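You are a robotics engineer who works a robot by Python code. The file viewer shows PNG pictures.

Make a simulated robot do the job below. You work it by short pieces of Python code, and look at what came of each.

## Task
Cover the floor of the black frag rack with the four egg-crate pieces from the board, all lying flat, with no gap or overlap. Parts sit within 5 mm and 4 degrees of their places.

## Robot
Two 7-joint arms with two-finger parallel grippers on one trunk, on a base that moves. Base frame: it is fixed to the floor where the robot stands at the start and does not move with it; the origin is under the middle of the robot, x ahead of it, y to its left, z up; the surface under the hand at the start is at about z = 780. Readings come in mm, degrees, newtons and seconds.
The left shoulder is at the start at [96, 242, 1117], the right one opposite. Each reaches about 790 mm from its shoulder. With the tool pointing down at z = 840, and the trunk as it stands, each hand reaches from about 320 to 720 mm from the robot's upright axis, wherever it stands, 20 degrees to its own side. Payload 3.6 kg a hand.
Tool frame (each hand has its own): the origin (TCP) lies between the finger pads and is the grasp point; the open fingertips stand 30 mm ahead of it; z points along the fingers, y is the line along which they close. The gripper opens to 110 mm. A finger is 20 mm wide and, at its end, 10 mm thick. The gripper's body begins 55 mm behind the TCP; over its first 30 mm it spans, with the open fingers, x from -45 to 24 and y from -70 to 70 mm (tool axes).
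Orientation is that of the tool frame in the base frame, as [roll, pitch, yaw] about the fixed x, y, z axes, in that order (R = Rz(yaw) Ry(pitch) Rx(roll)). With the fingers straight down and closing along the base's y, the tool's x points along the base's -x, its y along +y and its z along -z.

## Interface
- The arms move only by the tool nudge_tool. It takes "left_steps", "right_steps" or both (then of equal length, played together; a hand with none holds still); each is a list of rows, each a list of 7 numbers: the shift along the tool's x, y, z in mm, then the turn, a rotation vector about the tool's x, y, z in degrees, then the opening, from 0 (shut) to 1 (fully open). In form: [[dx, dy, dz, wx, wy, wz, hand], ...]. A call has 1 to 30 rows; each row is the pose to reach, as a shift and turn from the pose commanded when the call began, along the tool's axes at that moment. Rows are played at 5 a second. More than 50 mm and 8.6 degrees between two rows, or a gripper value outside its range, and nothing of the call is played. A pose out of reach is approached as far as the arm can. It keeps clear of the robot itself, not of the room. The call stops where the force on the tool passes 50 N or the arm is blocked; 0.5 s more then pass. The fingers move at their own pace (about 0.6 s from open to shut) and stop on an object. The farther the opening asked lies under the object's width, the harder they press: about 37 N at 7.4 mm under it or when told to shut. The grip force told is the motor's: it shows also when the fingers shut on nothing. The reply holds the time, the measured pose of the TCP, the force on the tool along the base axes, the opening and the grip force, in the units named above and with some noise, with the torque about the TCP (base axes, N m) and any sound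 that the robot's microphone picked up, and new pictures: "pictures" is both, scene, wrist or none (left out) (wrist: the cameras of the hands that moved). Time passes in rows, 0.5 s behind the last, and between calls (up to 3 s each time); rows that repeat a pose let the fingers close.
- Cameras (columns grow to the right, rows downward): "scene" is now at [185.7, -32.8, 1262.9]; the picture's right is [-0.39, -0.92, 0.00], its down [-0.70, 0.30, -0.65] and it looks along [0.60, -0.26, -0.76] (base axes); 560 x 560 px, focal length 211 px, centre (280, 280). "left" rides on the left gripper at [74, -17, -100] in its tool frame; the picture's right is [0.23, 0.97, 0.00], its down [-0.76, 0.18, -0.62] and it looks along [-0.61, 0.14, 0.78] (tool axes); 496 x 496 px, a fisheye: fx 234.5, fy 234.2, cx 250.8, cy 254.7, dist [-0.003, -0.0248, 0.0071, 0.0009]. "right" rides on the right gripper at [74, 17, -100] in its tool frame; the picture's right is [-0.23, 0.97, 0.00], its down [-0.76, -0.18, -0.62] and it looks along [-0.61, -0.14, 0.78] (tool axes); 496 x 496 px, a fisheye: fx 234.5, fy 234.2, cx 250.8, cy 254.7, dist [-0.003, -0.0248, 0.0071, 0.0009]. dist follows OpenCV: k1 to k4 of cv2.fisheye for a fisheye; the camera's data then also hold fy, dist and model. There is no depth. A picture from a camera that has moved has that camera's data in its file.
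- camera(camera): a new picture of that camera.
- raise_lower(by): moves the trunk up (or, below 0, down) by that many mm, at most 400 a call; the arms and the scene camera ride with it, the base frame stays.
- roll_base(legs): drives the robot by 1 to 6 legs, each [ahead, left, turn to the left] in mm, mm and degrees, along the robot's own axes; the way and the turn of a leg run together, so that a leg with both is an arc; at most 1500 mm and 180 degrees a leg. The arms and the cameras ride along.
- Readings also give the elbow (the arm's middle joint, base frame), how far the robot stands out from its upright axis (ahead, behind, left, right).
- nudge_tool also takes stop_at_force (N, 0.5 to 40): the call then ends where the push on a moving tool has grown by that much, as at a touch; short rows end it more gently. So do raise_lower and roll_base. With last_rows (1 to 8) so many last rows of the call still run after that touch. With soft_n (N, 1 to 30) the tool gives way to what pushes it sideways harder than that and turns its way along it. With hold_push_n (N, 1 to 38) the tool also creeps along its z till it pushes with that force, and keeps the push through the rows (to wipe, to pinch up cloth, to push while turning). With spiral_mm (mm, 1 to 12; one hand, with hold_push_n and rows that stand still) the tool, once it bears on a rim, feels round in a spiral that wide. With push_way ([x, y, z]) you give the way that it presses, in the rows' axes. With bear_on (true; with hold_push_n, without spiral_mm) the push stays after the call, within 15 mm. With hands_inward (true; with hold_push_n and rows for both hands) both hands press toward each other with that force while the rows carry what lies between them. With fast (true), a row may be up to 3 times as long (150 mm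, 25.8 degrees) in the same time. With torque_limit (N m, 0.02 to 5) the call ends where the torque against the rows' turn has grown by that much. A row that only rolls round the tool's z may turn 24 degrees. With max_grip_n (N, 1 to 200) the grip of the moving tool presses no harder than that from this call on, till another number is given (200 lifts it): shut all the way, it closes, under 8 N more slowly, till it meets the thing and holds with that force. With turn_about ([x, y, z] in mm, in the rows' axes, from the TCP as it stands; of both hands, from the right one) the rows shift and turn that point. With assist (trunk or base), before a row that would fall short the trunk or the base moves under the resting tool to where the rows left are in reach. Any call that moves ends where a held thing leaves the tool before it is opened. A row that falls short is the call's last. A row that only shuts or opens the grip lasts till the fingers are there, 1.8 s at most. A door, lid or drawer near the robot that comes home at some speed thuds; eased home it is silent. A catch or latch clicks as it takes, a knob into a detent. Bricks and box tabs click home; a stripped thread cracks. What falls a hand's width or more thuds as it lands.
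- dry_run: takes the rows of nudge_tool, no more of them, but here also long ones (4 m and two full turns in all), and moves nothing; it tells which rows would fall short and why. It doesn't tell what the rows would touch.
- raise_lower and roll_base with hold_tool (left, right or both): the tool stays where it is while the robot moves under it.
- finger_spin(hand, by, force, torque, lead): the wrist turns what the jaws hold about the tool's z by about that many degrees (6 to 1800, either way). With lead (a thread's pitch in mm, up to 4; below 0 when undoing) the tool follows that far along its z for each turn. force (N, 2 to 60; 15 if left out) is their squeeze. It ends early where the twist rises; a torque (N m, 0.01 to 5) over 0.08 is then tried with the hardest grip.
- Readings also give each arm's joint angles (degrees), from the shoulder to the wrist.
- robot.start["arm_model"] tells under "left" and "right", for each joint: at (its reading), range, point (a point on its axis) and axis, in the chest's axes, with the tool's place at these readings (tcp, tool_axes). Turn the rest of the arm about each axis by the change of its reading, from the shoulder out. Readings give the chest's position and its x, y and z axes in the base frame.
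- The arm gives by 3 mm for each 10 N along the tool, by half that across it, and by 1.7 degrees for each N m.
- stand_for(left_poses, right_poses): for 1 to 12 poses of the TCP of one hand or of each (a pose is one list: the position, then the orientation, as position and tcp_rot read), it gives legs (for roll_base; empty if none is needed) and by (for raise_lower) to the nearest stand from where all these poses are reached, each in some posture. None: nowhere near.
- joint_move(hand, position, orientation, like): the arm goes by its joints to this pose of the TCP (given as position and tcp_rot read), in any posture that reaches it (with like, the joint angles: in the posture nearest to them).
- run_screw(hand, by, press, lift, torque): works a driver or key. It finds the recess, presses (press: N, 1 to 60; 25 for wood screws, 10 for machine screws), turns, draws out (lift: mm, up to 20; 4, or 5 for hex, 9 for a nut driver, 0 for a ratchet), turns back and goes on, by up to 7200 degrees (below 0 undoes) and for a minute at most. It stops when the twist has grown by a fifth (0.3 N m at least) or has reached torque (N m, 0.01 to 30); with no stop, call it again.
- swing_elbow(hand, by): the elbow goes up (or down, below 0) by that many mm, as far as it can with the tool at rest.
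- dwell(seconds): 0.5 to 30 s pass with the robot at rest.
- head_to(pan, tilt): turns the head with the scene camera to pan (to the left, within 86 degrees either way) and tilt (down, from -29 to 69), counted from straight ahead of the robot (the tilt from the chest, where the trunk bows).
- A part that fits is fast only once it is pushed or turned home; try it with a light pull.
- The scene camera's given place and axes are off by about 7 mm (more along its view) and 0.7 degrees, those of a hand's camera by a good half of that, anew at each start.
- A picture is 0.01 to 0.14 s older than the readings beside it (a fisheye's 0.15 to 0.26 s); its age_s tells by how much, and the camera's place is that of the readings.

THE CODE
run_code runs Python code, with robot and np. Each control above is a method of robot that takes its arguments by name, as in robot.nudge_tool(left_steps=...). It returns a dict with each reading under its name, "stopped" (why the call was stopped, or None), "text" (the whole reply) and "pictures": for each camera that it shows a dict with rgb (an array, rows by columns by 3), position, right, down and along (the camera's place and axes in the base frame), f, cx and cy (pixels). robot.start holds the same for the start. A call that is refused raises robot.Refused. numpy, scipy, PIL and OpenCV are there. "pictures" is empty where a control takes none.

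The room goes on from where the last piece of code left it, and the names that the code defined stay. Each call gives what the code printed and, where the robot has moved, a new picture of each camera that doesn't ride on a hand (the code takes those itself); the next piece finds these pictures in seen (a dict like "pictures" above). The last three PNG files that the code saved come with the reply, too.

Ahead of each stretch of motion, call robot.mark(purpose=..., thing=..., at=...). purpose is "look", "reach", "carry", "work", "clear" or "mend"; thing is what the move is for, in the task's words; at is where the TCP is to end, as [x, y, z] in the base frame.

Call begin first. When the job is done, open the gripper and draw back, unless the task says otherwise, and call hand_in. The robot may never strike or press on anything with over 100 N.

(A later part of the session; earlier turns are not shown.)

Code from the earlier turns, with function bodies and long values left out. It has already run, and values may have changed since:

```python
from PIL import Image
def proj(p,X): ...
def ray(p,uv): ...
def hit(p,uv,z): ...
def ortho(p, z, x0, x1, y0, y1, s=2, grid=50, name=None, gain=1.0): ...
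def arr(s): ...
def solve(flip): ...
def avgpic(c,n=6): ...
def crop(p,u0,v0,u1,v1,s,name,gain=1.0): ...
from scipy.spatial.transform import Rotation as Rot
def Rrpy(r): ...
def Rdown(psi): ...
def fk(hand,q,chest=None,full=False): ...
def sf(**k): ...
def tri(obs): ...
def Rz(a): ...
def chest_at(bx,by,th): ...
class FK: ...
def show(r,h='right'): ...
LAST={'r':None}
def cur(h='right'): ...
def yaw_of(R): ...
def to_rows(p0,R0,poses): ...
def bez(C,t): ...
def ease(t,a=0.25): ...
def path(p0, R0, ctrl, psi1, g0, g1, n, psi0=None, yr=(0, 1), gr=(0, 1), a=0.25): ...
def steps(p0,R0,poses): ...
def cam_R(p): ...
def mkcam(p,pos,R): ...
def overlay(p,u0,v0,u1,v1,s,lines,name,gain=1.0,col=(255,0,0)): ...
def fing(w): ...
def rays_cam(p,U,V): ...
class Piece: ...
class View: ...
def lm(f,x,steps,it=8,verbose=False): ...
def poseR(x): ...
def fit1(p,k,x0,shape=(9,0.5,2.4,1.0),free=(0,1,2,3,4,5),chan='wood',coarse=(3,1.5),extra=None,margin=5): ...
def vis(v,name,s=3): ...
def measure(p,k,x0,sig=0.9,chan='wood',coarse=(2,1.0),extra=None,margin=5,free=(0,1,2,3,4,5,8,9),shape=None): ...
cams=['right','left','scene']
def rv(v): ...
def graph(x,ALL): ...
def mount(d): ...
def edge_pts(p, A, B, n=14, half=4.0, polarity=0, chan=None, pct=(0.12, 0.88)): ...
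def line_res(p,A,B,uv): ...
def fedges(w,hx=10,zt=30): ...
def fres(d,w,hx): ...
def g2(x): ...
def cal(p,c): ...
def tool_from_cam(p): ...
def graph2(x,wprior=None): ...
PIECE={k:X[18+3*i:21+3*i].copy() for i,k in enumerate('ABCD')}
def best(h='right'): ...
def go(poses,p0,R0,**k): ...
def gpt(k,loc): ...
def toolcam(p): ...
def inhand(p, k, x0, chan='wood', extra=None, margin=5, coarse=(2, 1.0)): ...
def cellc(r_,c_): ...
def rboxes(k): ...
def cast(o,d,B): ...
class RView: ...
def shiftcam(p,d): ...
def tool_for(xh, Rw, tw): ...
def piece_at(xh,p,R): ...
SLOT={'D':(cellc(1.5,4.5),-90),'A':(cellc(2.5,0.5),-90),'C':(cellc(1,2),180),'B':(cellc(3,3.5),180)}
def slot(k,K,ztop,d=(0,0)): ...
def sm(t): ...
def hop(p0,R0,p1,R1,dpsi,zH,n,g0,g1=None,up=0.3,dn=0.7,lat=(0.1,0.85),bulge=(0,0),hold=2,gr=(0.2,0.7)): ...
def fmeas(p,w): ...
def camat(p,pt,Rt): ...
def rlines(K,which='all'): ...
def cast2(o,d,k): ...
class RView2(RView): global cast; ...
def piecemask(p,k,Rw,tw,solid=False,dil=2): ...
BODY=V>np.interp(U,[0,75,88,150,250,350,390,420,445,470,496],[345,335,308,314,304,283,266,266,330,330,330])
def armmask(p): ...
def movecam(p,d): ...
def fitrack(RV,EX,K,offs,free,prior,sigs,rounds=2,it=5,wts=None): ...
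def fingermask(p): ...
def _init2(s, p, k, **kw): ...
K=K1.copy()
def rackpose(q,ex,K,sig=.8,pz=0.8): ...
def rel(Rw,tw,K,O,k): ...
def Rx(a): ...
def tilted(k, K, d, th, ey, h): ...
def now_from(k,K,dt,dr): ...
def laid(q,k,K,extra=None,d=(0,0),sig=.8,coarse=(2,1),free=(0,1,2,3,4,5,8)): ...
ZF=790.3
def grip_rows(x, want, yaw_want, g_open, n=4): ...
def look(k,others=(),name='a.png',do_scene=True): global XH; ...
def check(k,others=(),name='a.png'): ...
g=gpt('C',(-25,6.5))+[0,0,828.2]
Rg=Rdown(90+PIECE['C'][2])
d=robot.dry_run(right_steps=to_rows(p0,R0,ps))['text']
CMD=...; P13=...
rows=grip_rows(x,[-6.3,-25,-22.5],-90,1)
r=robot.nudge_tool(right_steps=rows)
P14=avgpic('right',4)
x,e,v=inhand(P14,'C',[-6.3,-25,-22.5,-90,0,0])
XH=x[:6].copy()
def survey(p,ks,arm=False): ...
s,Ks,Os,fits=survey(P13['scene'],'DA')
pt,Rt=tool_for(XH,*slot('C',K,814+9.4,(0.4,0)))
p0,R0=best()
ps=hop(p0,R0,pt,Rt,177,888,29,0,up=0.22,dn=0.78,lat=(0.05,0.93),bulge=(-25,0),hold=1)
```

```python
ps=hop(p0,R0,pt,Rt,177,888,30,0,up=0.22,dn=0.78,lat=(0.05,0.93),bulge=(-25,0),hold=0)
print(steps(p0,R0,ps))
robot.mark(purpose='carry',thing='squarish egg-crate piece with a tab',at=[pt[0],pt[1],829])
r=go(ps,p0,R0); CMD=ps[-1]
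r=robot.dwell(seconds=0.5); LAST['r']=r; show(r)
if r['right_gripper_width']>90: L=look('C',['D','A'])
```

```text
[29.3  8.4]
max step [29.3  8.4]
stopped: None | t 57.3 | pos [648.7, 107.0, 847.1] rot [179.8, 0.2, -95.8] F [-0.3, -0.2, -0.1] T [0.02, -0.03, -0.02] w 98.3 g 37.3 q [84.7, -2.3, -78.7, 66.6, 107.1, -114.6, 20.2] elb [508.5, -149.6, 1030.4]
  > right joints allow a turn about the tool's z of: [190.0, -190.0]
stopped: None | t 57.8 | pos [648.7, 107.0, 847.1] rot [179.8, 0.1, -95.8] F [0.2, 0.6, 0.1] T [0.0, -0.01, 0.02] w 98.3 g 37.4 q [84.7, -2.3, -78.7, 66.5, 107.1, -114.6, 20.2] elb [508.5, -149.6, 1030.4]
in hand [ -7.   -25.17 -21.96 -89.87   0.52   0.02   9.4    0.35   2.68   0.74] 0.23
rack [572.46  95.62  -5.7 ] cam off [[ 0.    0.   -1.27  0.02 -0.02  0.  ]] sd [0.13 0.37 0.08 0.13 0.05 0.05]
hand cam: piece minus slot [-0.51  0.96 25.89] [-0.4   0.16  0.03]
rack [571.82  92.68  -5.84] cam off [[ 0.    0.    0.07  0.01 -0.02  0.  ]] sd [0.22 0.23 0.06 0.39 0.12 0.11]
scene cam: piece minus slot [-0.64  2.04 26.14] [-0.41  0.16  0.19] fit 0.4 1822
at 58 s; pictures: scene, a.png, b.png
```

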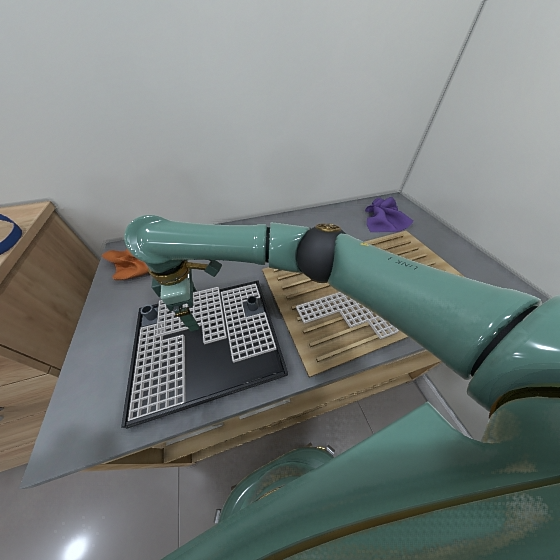

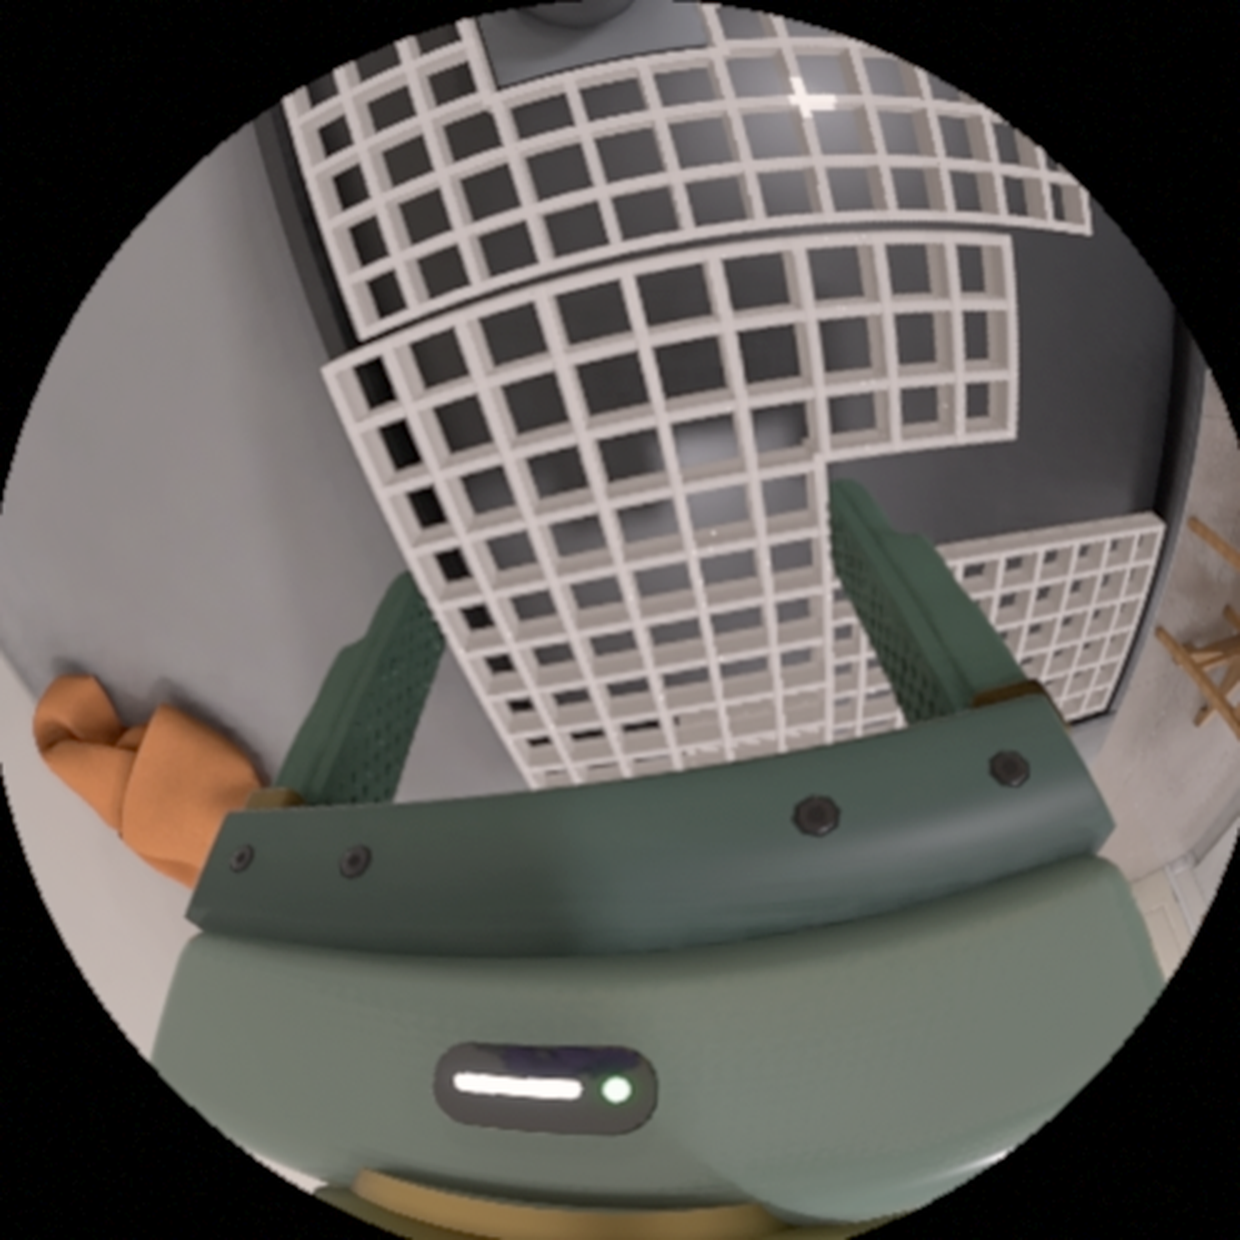

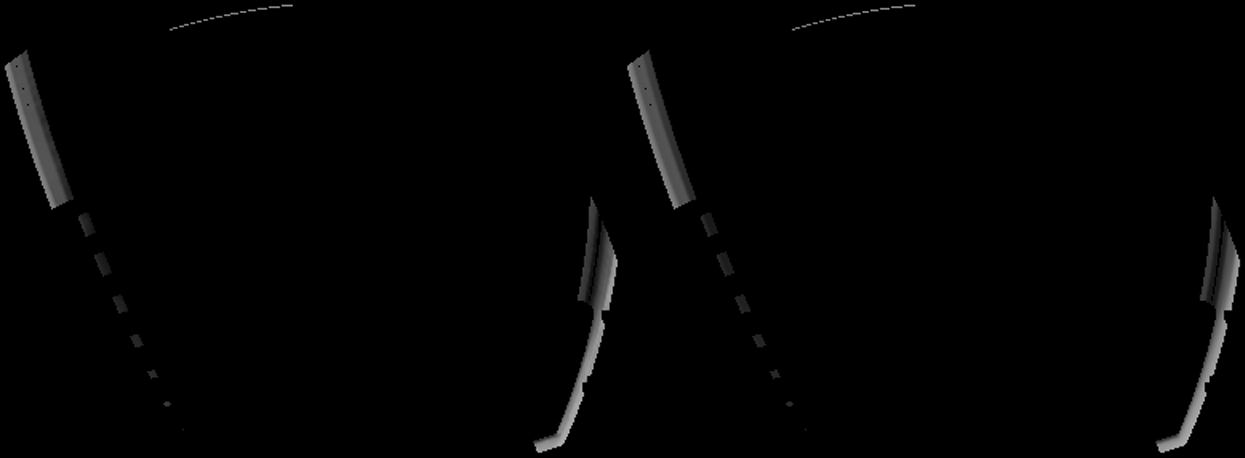

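```python
def neighbours(L,k,others,free=(0,1,2,3,8)):
    q=L['q']; out={}; K_=K.copy(); K_[7]=ZF+1; A=Rz(K[2]).T
    for o in others:
        ex=piecemask(q,k,L['Rw'],L['tw'],solid=True,dil=2)|BODY
        for o2 in others:
            if o2!=o: ex|=piecemask(q,o2,*slot(o2,K,ZF+10.4),solid=True,dil=1)
        fr=free[o] if isinstance(free,dict) else free
        xs,e=laid(q,o,K_,ex,free=fr); out[o]=xs
        print(o,xs[:6].round(2),round(e,2),'minus slot',(A@(xs[:3]-slot(o,K,ZF+9.4)[1])).round(2),round((xs[3]-K[2]-SLOT[o][1]+180)%360-180,2))
    Rs,ts=slot(k,K,ZF+9.4); print(k,'held minus slot',(A@(L['tw']-ts)).round(2),np.degrees(A@Rot.from_matrix(L['Rw']@Rs.T).as_rotvec()).round(2))
    return out
N=neighbours(L,'C','DA'); N=neighbours(L,'C','D',free=(0,1,2,3,4,5,8))
```

```text
D [587.72  -6.56 800.44 -95.45   0.     0.  ] 0.26 minus slot [0.6  0.5  0.74] 0.29
A [556.91 197.69 800.85 -95.94   0.     0.  ] 0.23 minus slot [-0.48  0.64  1.15] -0.2
C held minus slot [-0.32  1.65 25.54] [-0.42  0.18  0.07]
D [587.71  -6.57 800.33 -95.45   0.06   0.2 ] 0.26 minus slot [0.59 0.49 0.63] 0.29
C held minus slot [-0.32  1.65 25.54] [-0.42  0.18  0.07]
at 58 s; pictures: none, as the robot has not moved
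```

```python
def Ry(a): return Rot.from_euler('y',a,degrees=True).as_matrix()
def tiltedy(k,K,zf,d,th,ex,h,yaw=0):
    Rs,ts=slot(k,K,zf+9.4,d); A=Rz(K[2]); T=A@Ry(th)@A.T; e=ts+A@np.array([ex,0,-9.4])
    return T@Rz(yaw)@Rs,e+T@(ts-e)+[0,0,h]
XH=L['x'][:6].copy(); p0,R0=cur()
ps=[(*tool_for(XH,*tiltedy('C',K,ZF+0.7,(0.7,0.6),-4.8*u,-74.25,h,0.1)),0) for h,u in ((22,.15),(18,.5),(14,.85),(11.8,1),(11.8,1),(11.8,1))]
r=go(ps,p0,R0); CMD=ps[-1]
def look2(k,others,name='a.png'):
    Pk={'right':avgpic('right',6)}
    Image.fromarray((255*(Pk['right']['rgb']/255)**.7).astype(np.uint8)).resize((1240,1240),Image.LANCZOS).save(name)
    x,e,v=inhand(Pk['right'],k,XH,chan='gray',margin=1,extra=BODY,coarse=(1,)); print('in hand',x.round(2),round(e,2))
    TP,TR=cur(); q=camat(Pk['right'],TP,TR); Rw,tw=piece_at(x,TP,TR)
    L={'P':Pk,'x':x,'q':q,'Rw':Rw,'tw':tw}; L['N']=neighbours(L,k,others); return L
L=look2('C','DA')
Rt_,tt_=tiltedy('C',K,ZF+0.7,(0.7,0.6),-4.8,-74.25,0,0.1); print('wanted at touch',(Rz(K[2]).T@(tt_-slot('C',K,ZF+9.4)[1])).round(2))
```

```text
max step [2.1 1.7]
stopped: None | t 59.1 | pos [647.2, 105.1, 841.1] rot [-175.3, 0.4, -95.7] F [-0.2, 0.0, -1.1] T [0.05, 0.01, 0.0] w 98.3 g 37.3 q [84.0, -0.7, -80.2, 71.9, 101.8, -112.4, 22.7] elb [508.6, -156.4, 1024.4]
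  > right joints allow a turn about the tool's z of: [150.0, -190.0]
in hand [ -6.99 -25.15 -21.94 -89.88   0.53   0.01   9.4    0.35   2.68   0.76] 0.25
D [588.52  -7.57 798.76 -95.45   0.     0.  ] 0.23 minus slot [ 1.5  -0.43 -0.94] 0.29
A [557.42 196.89 798.89 -95.82   0.     0.  ] 0.23 minus slot [ 0.1  -0.1  -0.81] -0.08
C held minus slot [ 0.34 -0.31 17.52] [-0.13 -4.71  0.12]
wanted at touch [-0.35  0.6   6.88]
at 59 s; pictures: scene, a.png
```

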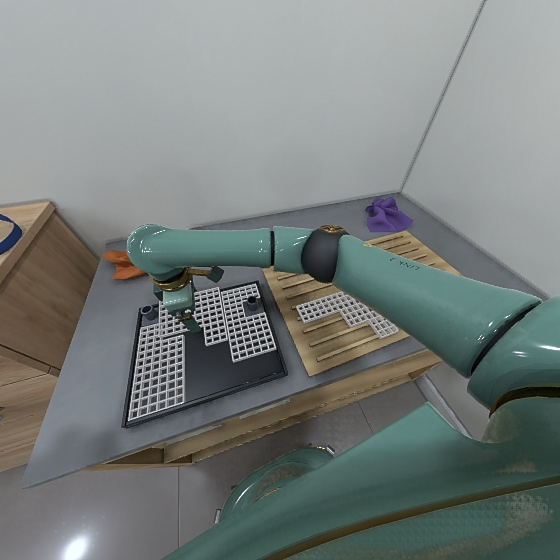

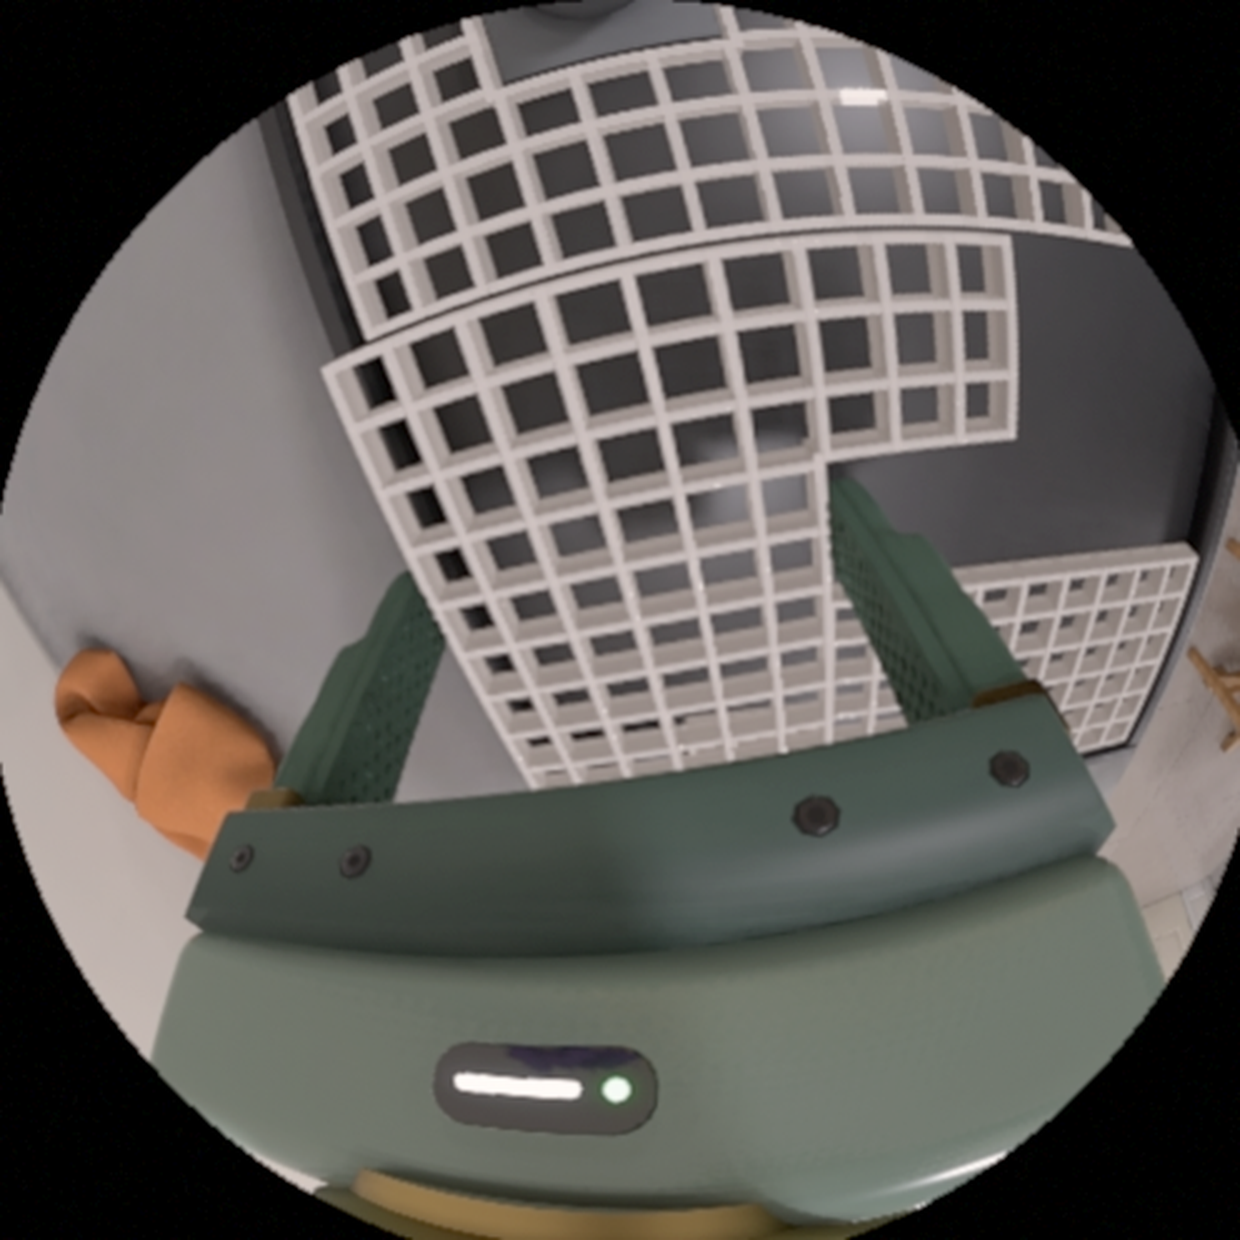

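```python
p0,R0=cur()
ps=[(p0+[0.1,0,-h],R0,0) for h in (1.5,3,4.5,6,7.5,9,10.2,11.2,12.2,13.2,14.2)]
r=go(ps,p0,R0,stop_at_force=2.5)
L=look2('C','DA')
```

```text
max step [1.5 0. ]
stopped: stopped in row 11 (right hand): the force on the tool changed by as much as was asked; the commanded pose now lies on the row's line, as far along as the tool got | t 62.0 | pos [648.1, 104.8, 829.2] rot [-175.6, 0.3, -95.6] F [0.4, -0.5, 0.7] T [-0.06, 0.1, 0.04] w 98.3 g 36.8 q [82.6, -1.0, -80.4, 70.7, 100.0, -111.0, 21.1] elb [505.9, -158.8, 1019.2]
  > right joints allow a turn about the tool's z of: [150.0, -190.0]
  > stopped in row 11 (right hand): the force on the tool changed by as much as was asked; the commanded pose now lies on the row's line, as far along as the tool got
in hand [ -6.98 -25.15 -21.92 -89.87   0.48  -0.04   9.4    0.35   2.68   0.77] 0.28
D [589.21  -7.89 800.24 -95.45   0.     0.  ] 0.24 minus slot [ 2.22 -0.67  0.54] 0.29
A [558.03 196.71 800.04 -95.78   0.     0.  ] 0.24 minus slot [ 0.73 -0.21  0.34] -0.04
C held minus slot [ 1.13 -0.61  5.76] [-0.18 -4.36  0.24]
at 62 s; pictures: scene, a.png
```

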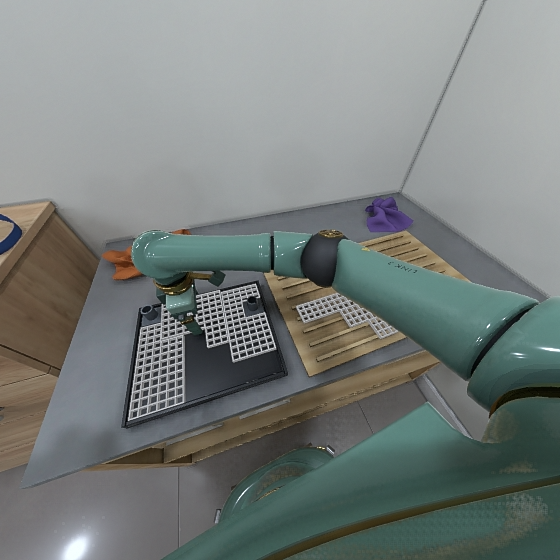

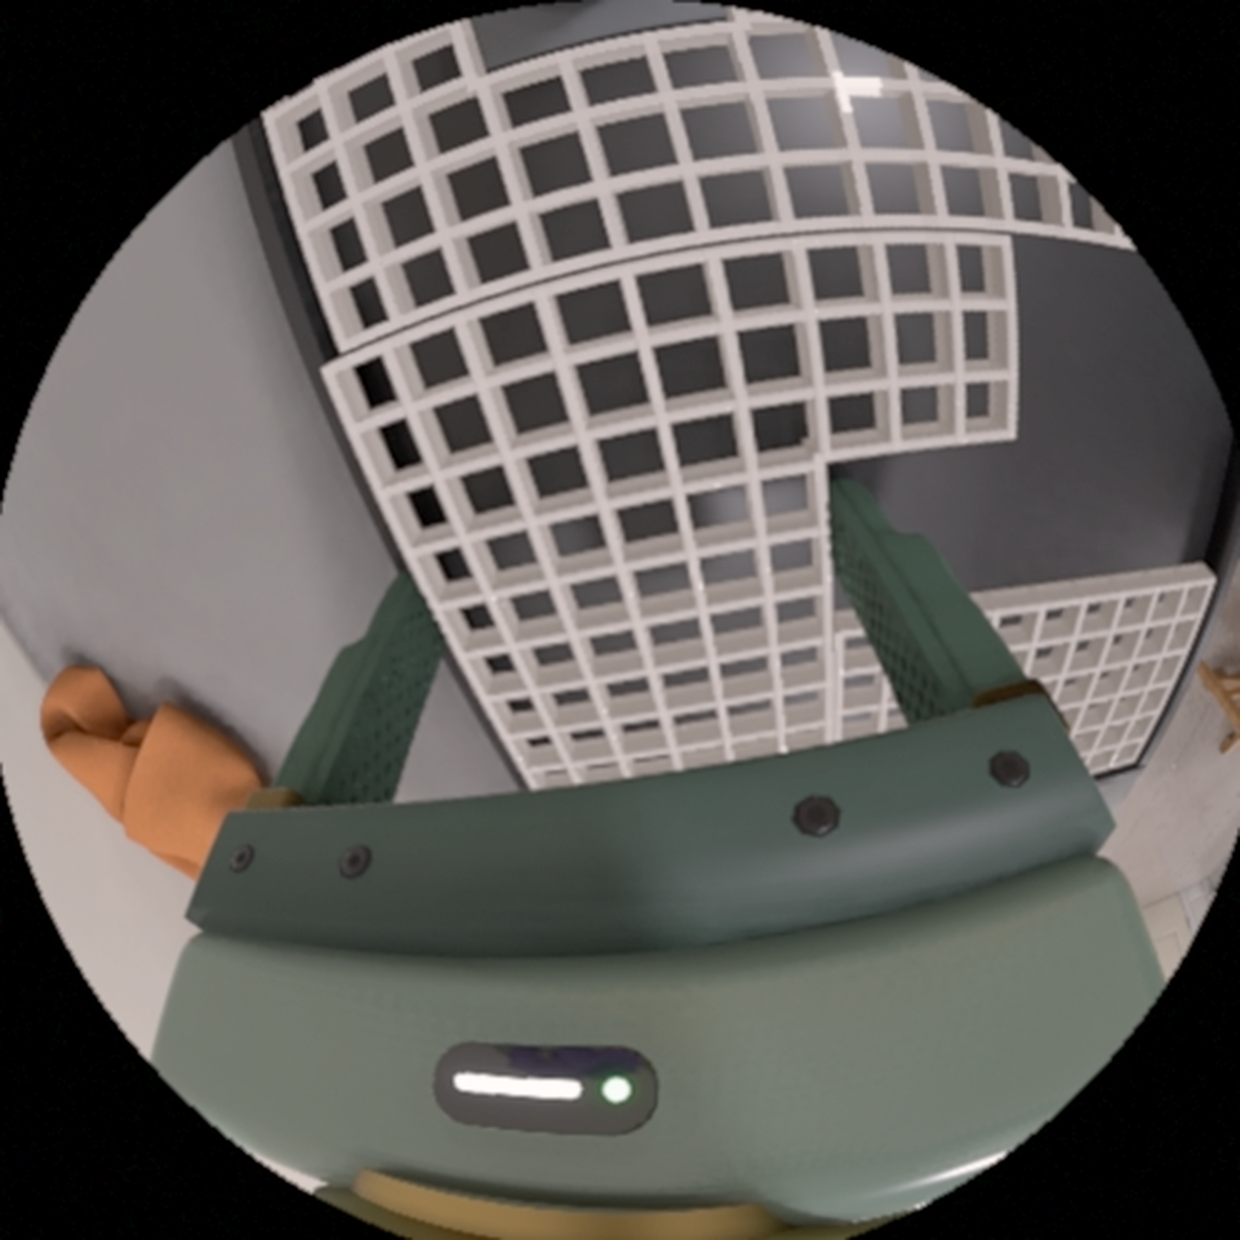

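```python
p0,R0=cur(); ps=[(p0+[0,0,0.3],R0,1)]*2
r=go(ps,p0,R0); CMD=ps[-1]
def flatcheck(ks,name='a.png',free=(0,1,2,3,8),main=None):
    p=avgpic('right',6); Image.fromarray((255*(p['rgb']/255)**.7).astype(np.uint8)).resize((1240,1240),Image.LANCZOS).save(name)
    TP,TR=cur(); q=camat(p,TP,TR); K_=K.copy(); K_[7]=ZF+0.3; A=Rz(K[2]).T; out={}
    for o in ks:
        ex=BODY.copy()
        for o2 in ks:
            if o2!=o: ex|=piecemask(q,o2,*slot(o2,K,ZF+9.7),solid=True,dil=1)
        xs,e=laid(q,o,K_,ex,free=(0,1,2,3,4,5,8) if (main is None or o in main) else free); out[o]=xs
        print(o,xs[:6].round(2),round(e,2),'minus slot',(A@(xs[:3]-slot(o,K,ZF+9.4)[1])).round(2),round((xs[3]-K[2]-SLOT[o][1]+180)%360-180,2))
    return q,out
q,N=flatcheck('CDA',main='CD')
```

```text
max step [0.3 0. ]
stopped: None | t 62.8 | pos [646.1, 104.9, 830.1] rot [-174.9, 0.5, -95.6] F [-0.4, -0.1, 1.4] T [0.02, 0.0, -0.01] w 110.0 g 0.0 q [82.5, -0.4, -80.5, 72.0, 99.4, -110.7, 21.8] elb [505.3, -155.5, 1014.3]
  > right joints allow a turn about the tool's z of: [150.0, -190.0]
C [624.62 114.79 800.43 174.63   0.29   0.13] 0.16 minus slot [ 0.17 -0.07  0.73] 0.37
D [588.57  -7.26 800.81 -95.36   0.18  -0.08] 0.23 minus slot [ 1.52 -0.11  1.11] 0.38
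A [557.21 197.32 800.32 -95.68   0.     0.  ] 0.64 minus slot [-0.15  0.31  0.62] 0.06
at 63 s; pictures: scene, a.png
```

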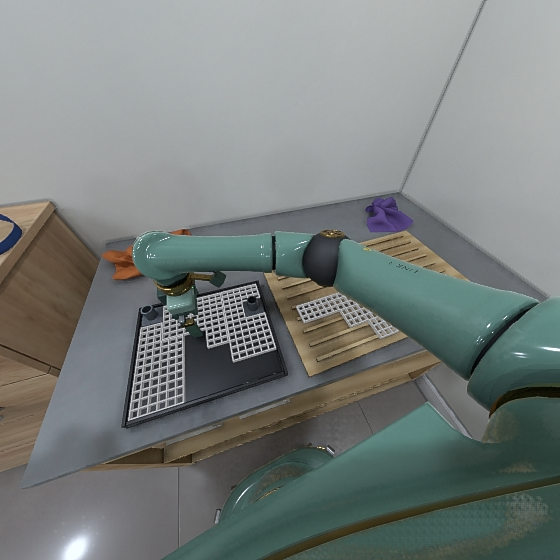

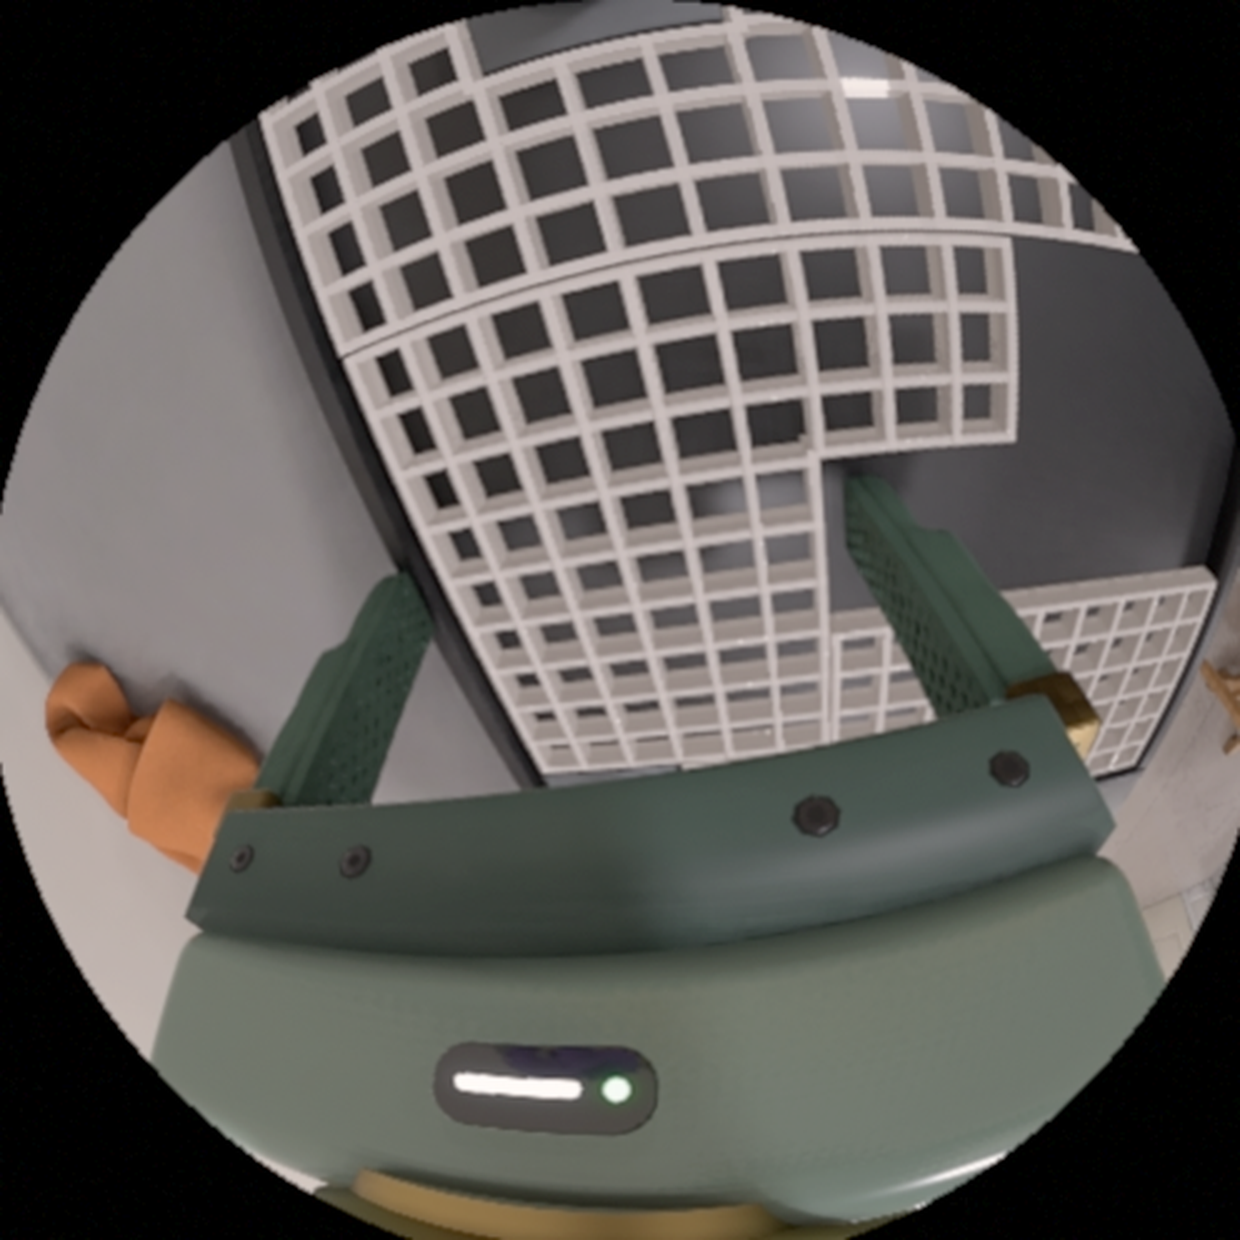

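```python
g=gpt('B',(12.3,-50))+[0,0,828.5]; Rg=Rdown(180+PIECE['B'][2]); print(g)
p0,R0=CMD[0].copy(),CMD[1]
ps=hop(p0,R0,g+[0,0,27],Rg,-87,890,22,1,up=0.28,dn=0.7,lat=(0.12,0.93),hold=2)
print(steps(p0,R0,ps)); d=robot.dry_run(right_steps=to_rows(p0,R0,ps))['text']; print(d)
if d.startswith('every row'):
    robot.mark(purpose='reach',thing='staircase-shaped egg-crate piece',at=g.round(1).tolist())
    r=go(ps,p0,R0); CMD=ps[-1]
    P15={c:avgpic(c,6) for c in ('right','scene')}
    Image.fromarray(P15['right']['rgb']).resize((992,992),Image.LANCZOS).save('a.png')
    x,e,v=inhand(P15['right'],'B',[12.3,-50,-49.7,180,0,0]); print(x.round(2),e)
    s,Ks,Os,fits=survey(P15['scene'],'DAC')
    ortho(s,798.5,400,740,-100,290,s=3,name='b.png',gain=1.4)
```

```text
[ 494.86263249 -284.44791155  828.5       ]
[31.3  6.5]
every row is in reach
max step [31.3  6.5]
stopped: None | t 67.7 | pos [492.2, -283.7, 853.1] rot [179.9, 0.7, 177.5] F [-0.7, -0.2, -0.1] T [0.0, 0.0, 0.02] w 110.0 g 0.0 q [85.2, 79.6, -87.6, 130.8, 107.1, -96.8, 84.1] elb [293.0, -492.4, 1096.3]
  > right joints allow a turn about the tool's z of: [80.0, -250.0]
[  9.58 -49.8  -47.77 179.92  -0.05   0.71   9.4    0.35   2.71   0.92] 0.14063274628597966
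rack [571.98  92.84  -5.77] cam off [[ 0.    0.    0.55 -0.04 -0.09  0.  ]] sd [0.18 0.2  0.06 0.28 0.1  0.08]
D [588.02  -8.78 797.99 -95.45   0.     0.  ] minus slot [1.16 0.51 0.53] [-0.03 -0.09  0.31]
A [556.88 196.31 797.51 -95.91   0.     0.  ] minus slot [-0.42  1.43 -0.13] [-0.03 -0.09 -0.14]
C [623.47 113.36 799.24 174.61   0.     0.  ] minus slot [-0.84  0.59  1.76] [-0.03 -0.09  0.38]
at 68 s; pictures: scene, a.png, b.png
```

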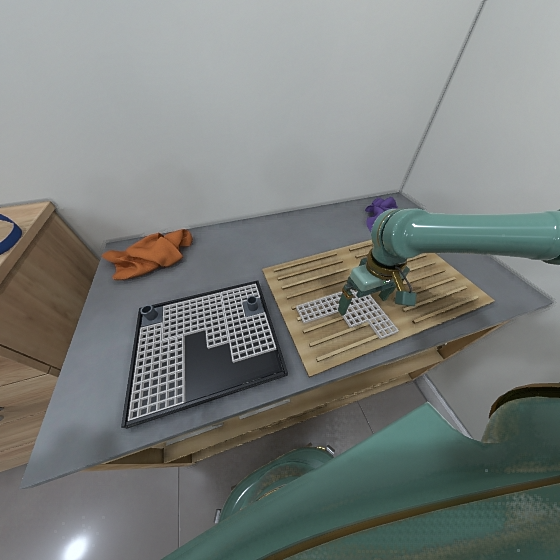

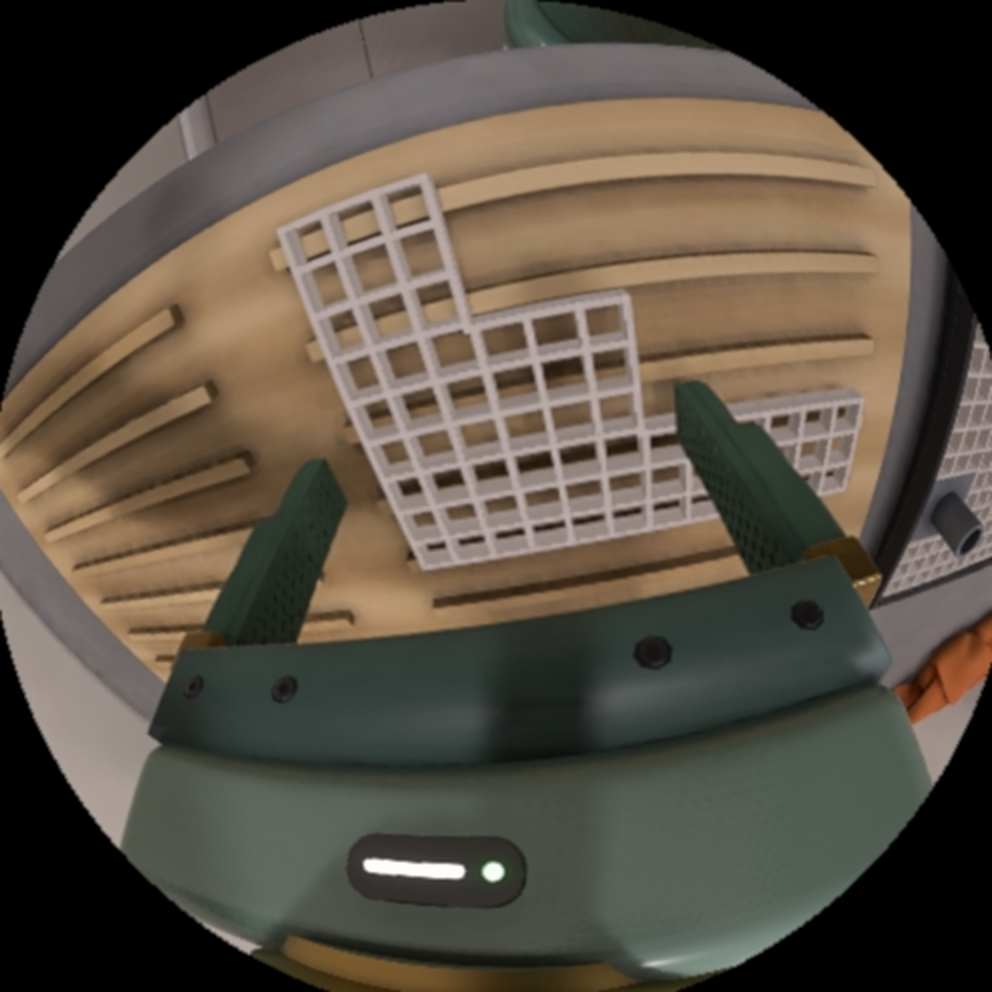

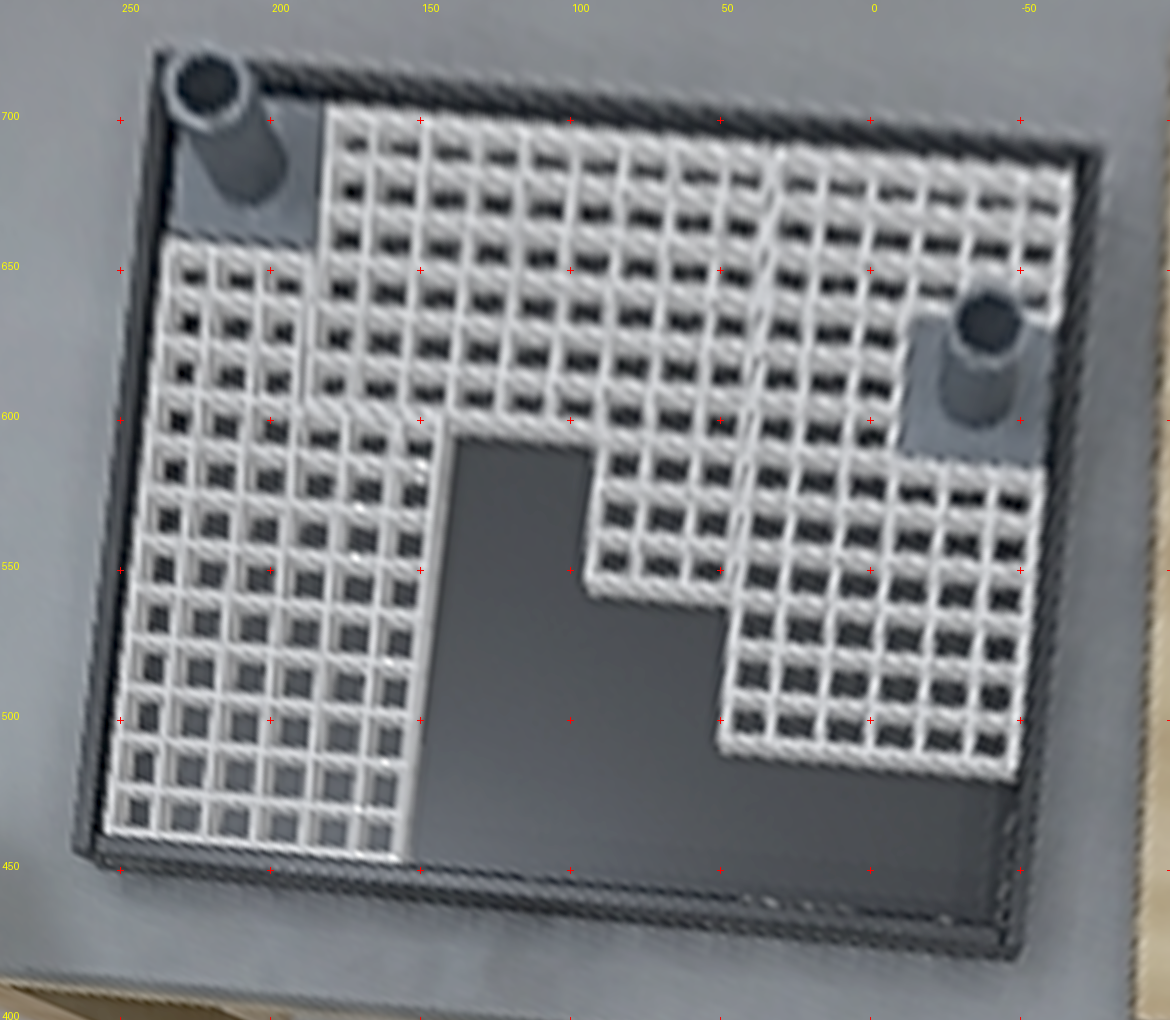

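```python
p0,R0=cur(); Rw,tw=piece_at(x,p0,R0); want=np.array([12.0,-50,-22.7,180,0,0.1])
pg,Rg=tool_for(want,Rw,tw); print(pg,Rot.from_matrix(Rg).as_euler('xyz',degrees=True))
E=Rot.from_matrix(Rg@R0.T).as_rotvec(); ps=[]
for i in range(1,5):
    s_=ease(i/4,.3); u=min(1,i/2.5); p=p0+(pg-p0)*[u,u,s_]; ps.append((p,Rot.from_rotvec(E*u).as_matrix()@R0,1))
ps+=[ps[-1],(pg,Rg,0),(pg,Rg,0)]
r=go(ps,p0,R0); CMD=ps[-1]
P16=avgpic('right',4)
x,e,v=inhand(P16,'B',want); print(x.round(2),e)
XH=x[:6].copy()
pt,Rt=tool_for(XH,*slot('B',K,809+9.4,(-0.7,0.3))); print(pt,yaw_of(Rt))
p0,R0=best()
ps=hop(p0,R0,pt,Rt,177,885,30,0,up=0.22,dn=0.76,lat=(0.05,0.93),bulge=(10,0),hold=0)
for p,R,_ in ps: print(p.round(0),round(yaw_of(R)),end=' | ')
print(steps(p0,R0,ps),robot.dry_run(right_steps=to_rows(p0,R0,ps))['text'])
```

```text
[ 495.09523984 -283.9831327   827.97962301] [179.94974872   0.08643401 177.42078941]
max step [8.9 0.2]
stopped: None | t 70.7 | pos [496.5, -283.9, 828.1] rot [179.8, 0.2, 177.4] F [0.7, -1.2, 0.9] T [0.02, 0.0, -0.03] w 98.4 g 37.3 q [81.8, 77.7, -88.7, 128.1, 102.7, -93.0, 82.3] elb [301.1, -489.8, 1087.8]
  > right joints allow a turn about the tool's z of: [90.0, -250.0]
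[ 12.84 -50.08 -22.39 179.95  -0.14   0.27   9.4    0.35   2.67   0.92] 0.13768626441844656
[509.08329882 101.77097086 840.73171459] -5.688013221844501
[ 497. -284.  832.] 177 | [ 497. -283.  841.] 178 | [ 497. -280.  853.] 179 | [ 498. -273.  866.] -178 | [ 500. -263.  877.] -173 | [ 501. -249.  884.] -167 | [ 503. -232.  885.] -159 | [ 505. -213.  885.] -150 | [ 507. -195.  885.] -142 | [ 508. -177.  885.] -134 | [ 510. -159.  885.] -125 | [ 511. -140.  885.] -117 | [ 512. -122.  885.] -108 | [ 513. -104.  885.] -100 | [513. -86. 885.] -92 | [514. -67. 885.] -83 | [514. -49. 885.] -75 | [514. -31. 885.] -67 | [514. -12. 885.] -58 | [514.   6. 885.] -50 | [513.  24. 885.] -41 | [512.  42. 885.] -33 | [512.  60. 885.] -25 | [511.  75. 882.] -18 | [510.  87. 875.] -12 | [510.  96. 867.] -9 | [509. 100. 857.] -6 | [509. 102. 849.] -6 | [509. 102. 843.] -6 | [509. 102. 841.] -6 | [18.3  8.4] every row is in reach
at 71 s; pictures: scene
```

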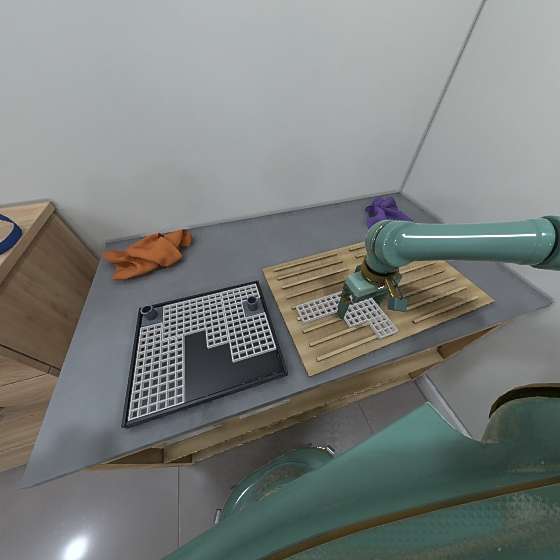

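```python
robot.mark(purpose='carry',thing='staircase-shaped egg-crate piece',at=[pt[0],pt[1],831])
r=go(ps,p0,R0); CMD=ps[-1]
r=robot.dwell(seconds=0.5); LAST['r']=r; show(r)
if r['right_gripper_width']>90:
    L=look2('B','CDA')
    q=L['q']; ex=piecemask(q,'B',L['Rw'],L['tw'])|BODY
    for o,xs in L['N'].items(): ex|=piecemask(q,o,poseR(xs),xs[:3],solid=True)
    Kh,Oh,v=rackpose(q,ex,K); v.vis(Kh,'b.png',1.6,movecam(q,Oh)); print(rel(L['Rw'],L['tw'],Kh,Oh,'B'))
```

```text
max step [18.3  8.4]
stopped: None | t 76.9 | pos [507.2, 101.9, 839.2] rot [179.5, 0.1, -5.9] F [0.2, 0.7, -0.5] T [0.0, -0.02, 0.0] w 98.4 g 36.9 q [74.1, 3.6, -78.5, 101.5, 111.5, -131.2, -34.6] elb [489.9, -179.0, 975.1]
  > right joints allow a turn about the tool's z of: [220.0, -150.0]
stopped: None | t 77.4 | pos [506.7, 102.4, 838.6] rot [179.6, 0.1, -5.7] F [-0.7, 0.3, -0.2] T [0.02, 0.01, 0.0] w 98.4 g 36.5 q [74.0, 3.8, -78.4, 101.6, 111.3, -131.2, -34.7] elb [487.5, -180.2, 971.1]
in hand [ 12.83 -50.09 -22.32 179.87  -0.16   0.21   9.4    0.35   2.76   0.78] 0.38
C [623.11 115.6  799.37 174.74   0.     0.  ] 0.18 minus slot [-1.41  0.59 -0.33] 0.48
D [587.26  -6.66 799.88 -95.4    0.     0.  ] 0.23 minus slot [0.15 0.35 0.18] 0.34
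A [555.65 198.48 798.86 -95.66   0.     0.  ] 0.2 minus slot [-1.82  1.31 -0.84] 0.08
B held minus slot [-3.09  0.58 16.91] [-0.24 -0.11 -0.09]
rack [571.81  95.51  -5.73] cam off [[ 0.    0.   -0.04 -0.01  0.01  0.  ]] sd [0.42 0.31 0.19 0.14 0.08 0.08]
(array([-2.64997943,  0.11382148, 18.48276449]), array([-0.24892886, -0.10648011, -0.09531809]))
at 77 s; pictures: scene, a.png, b.png
```

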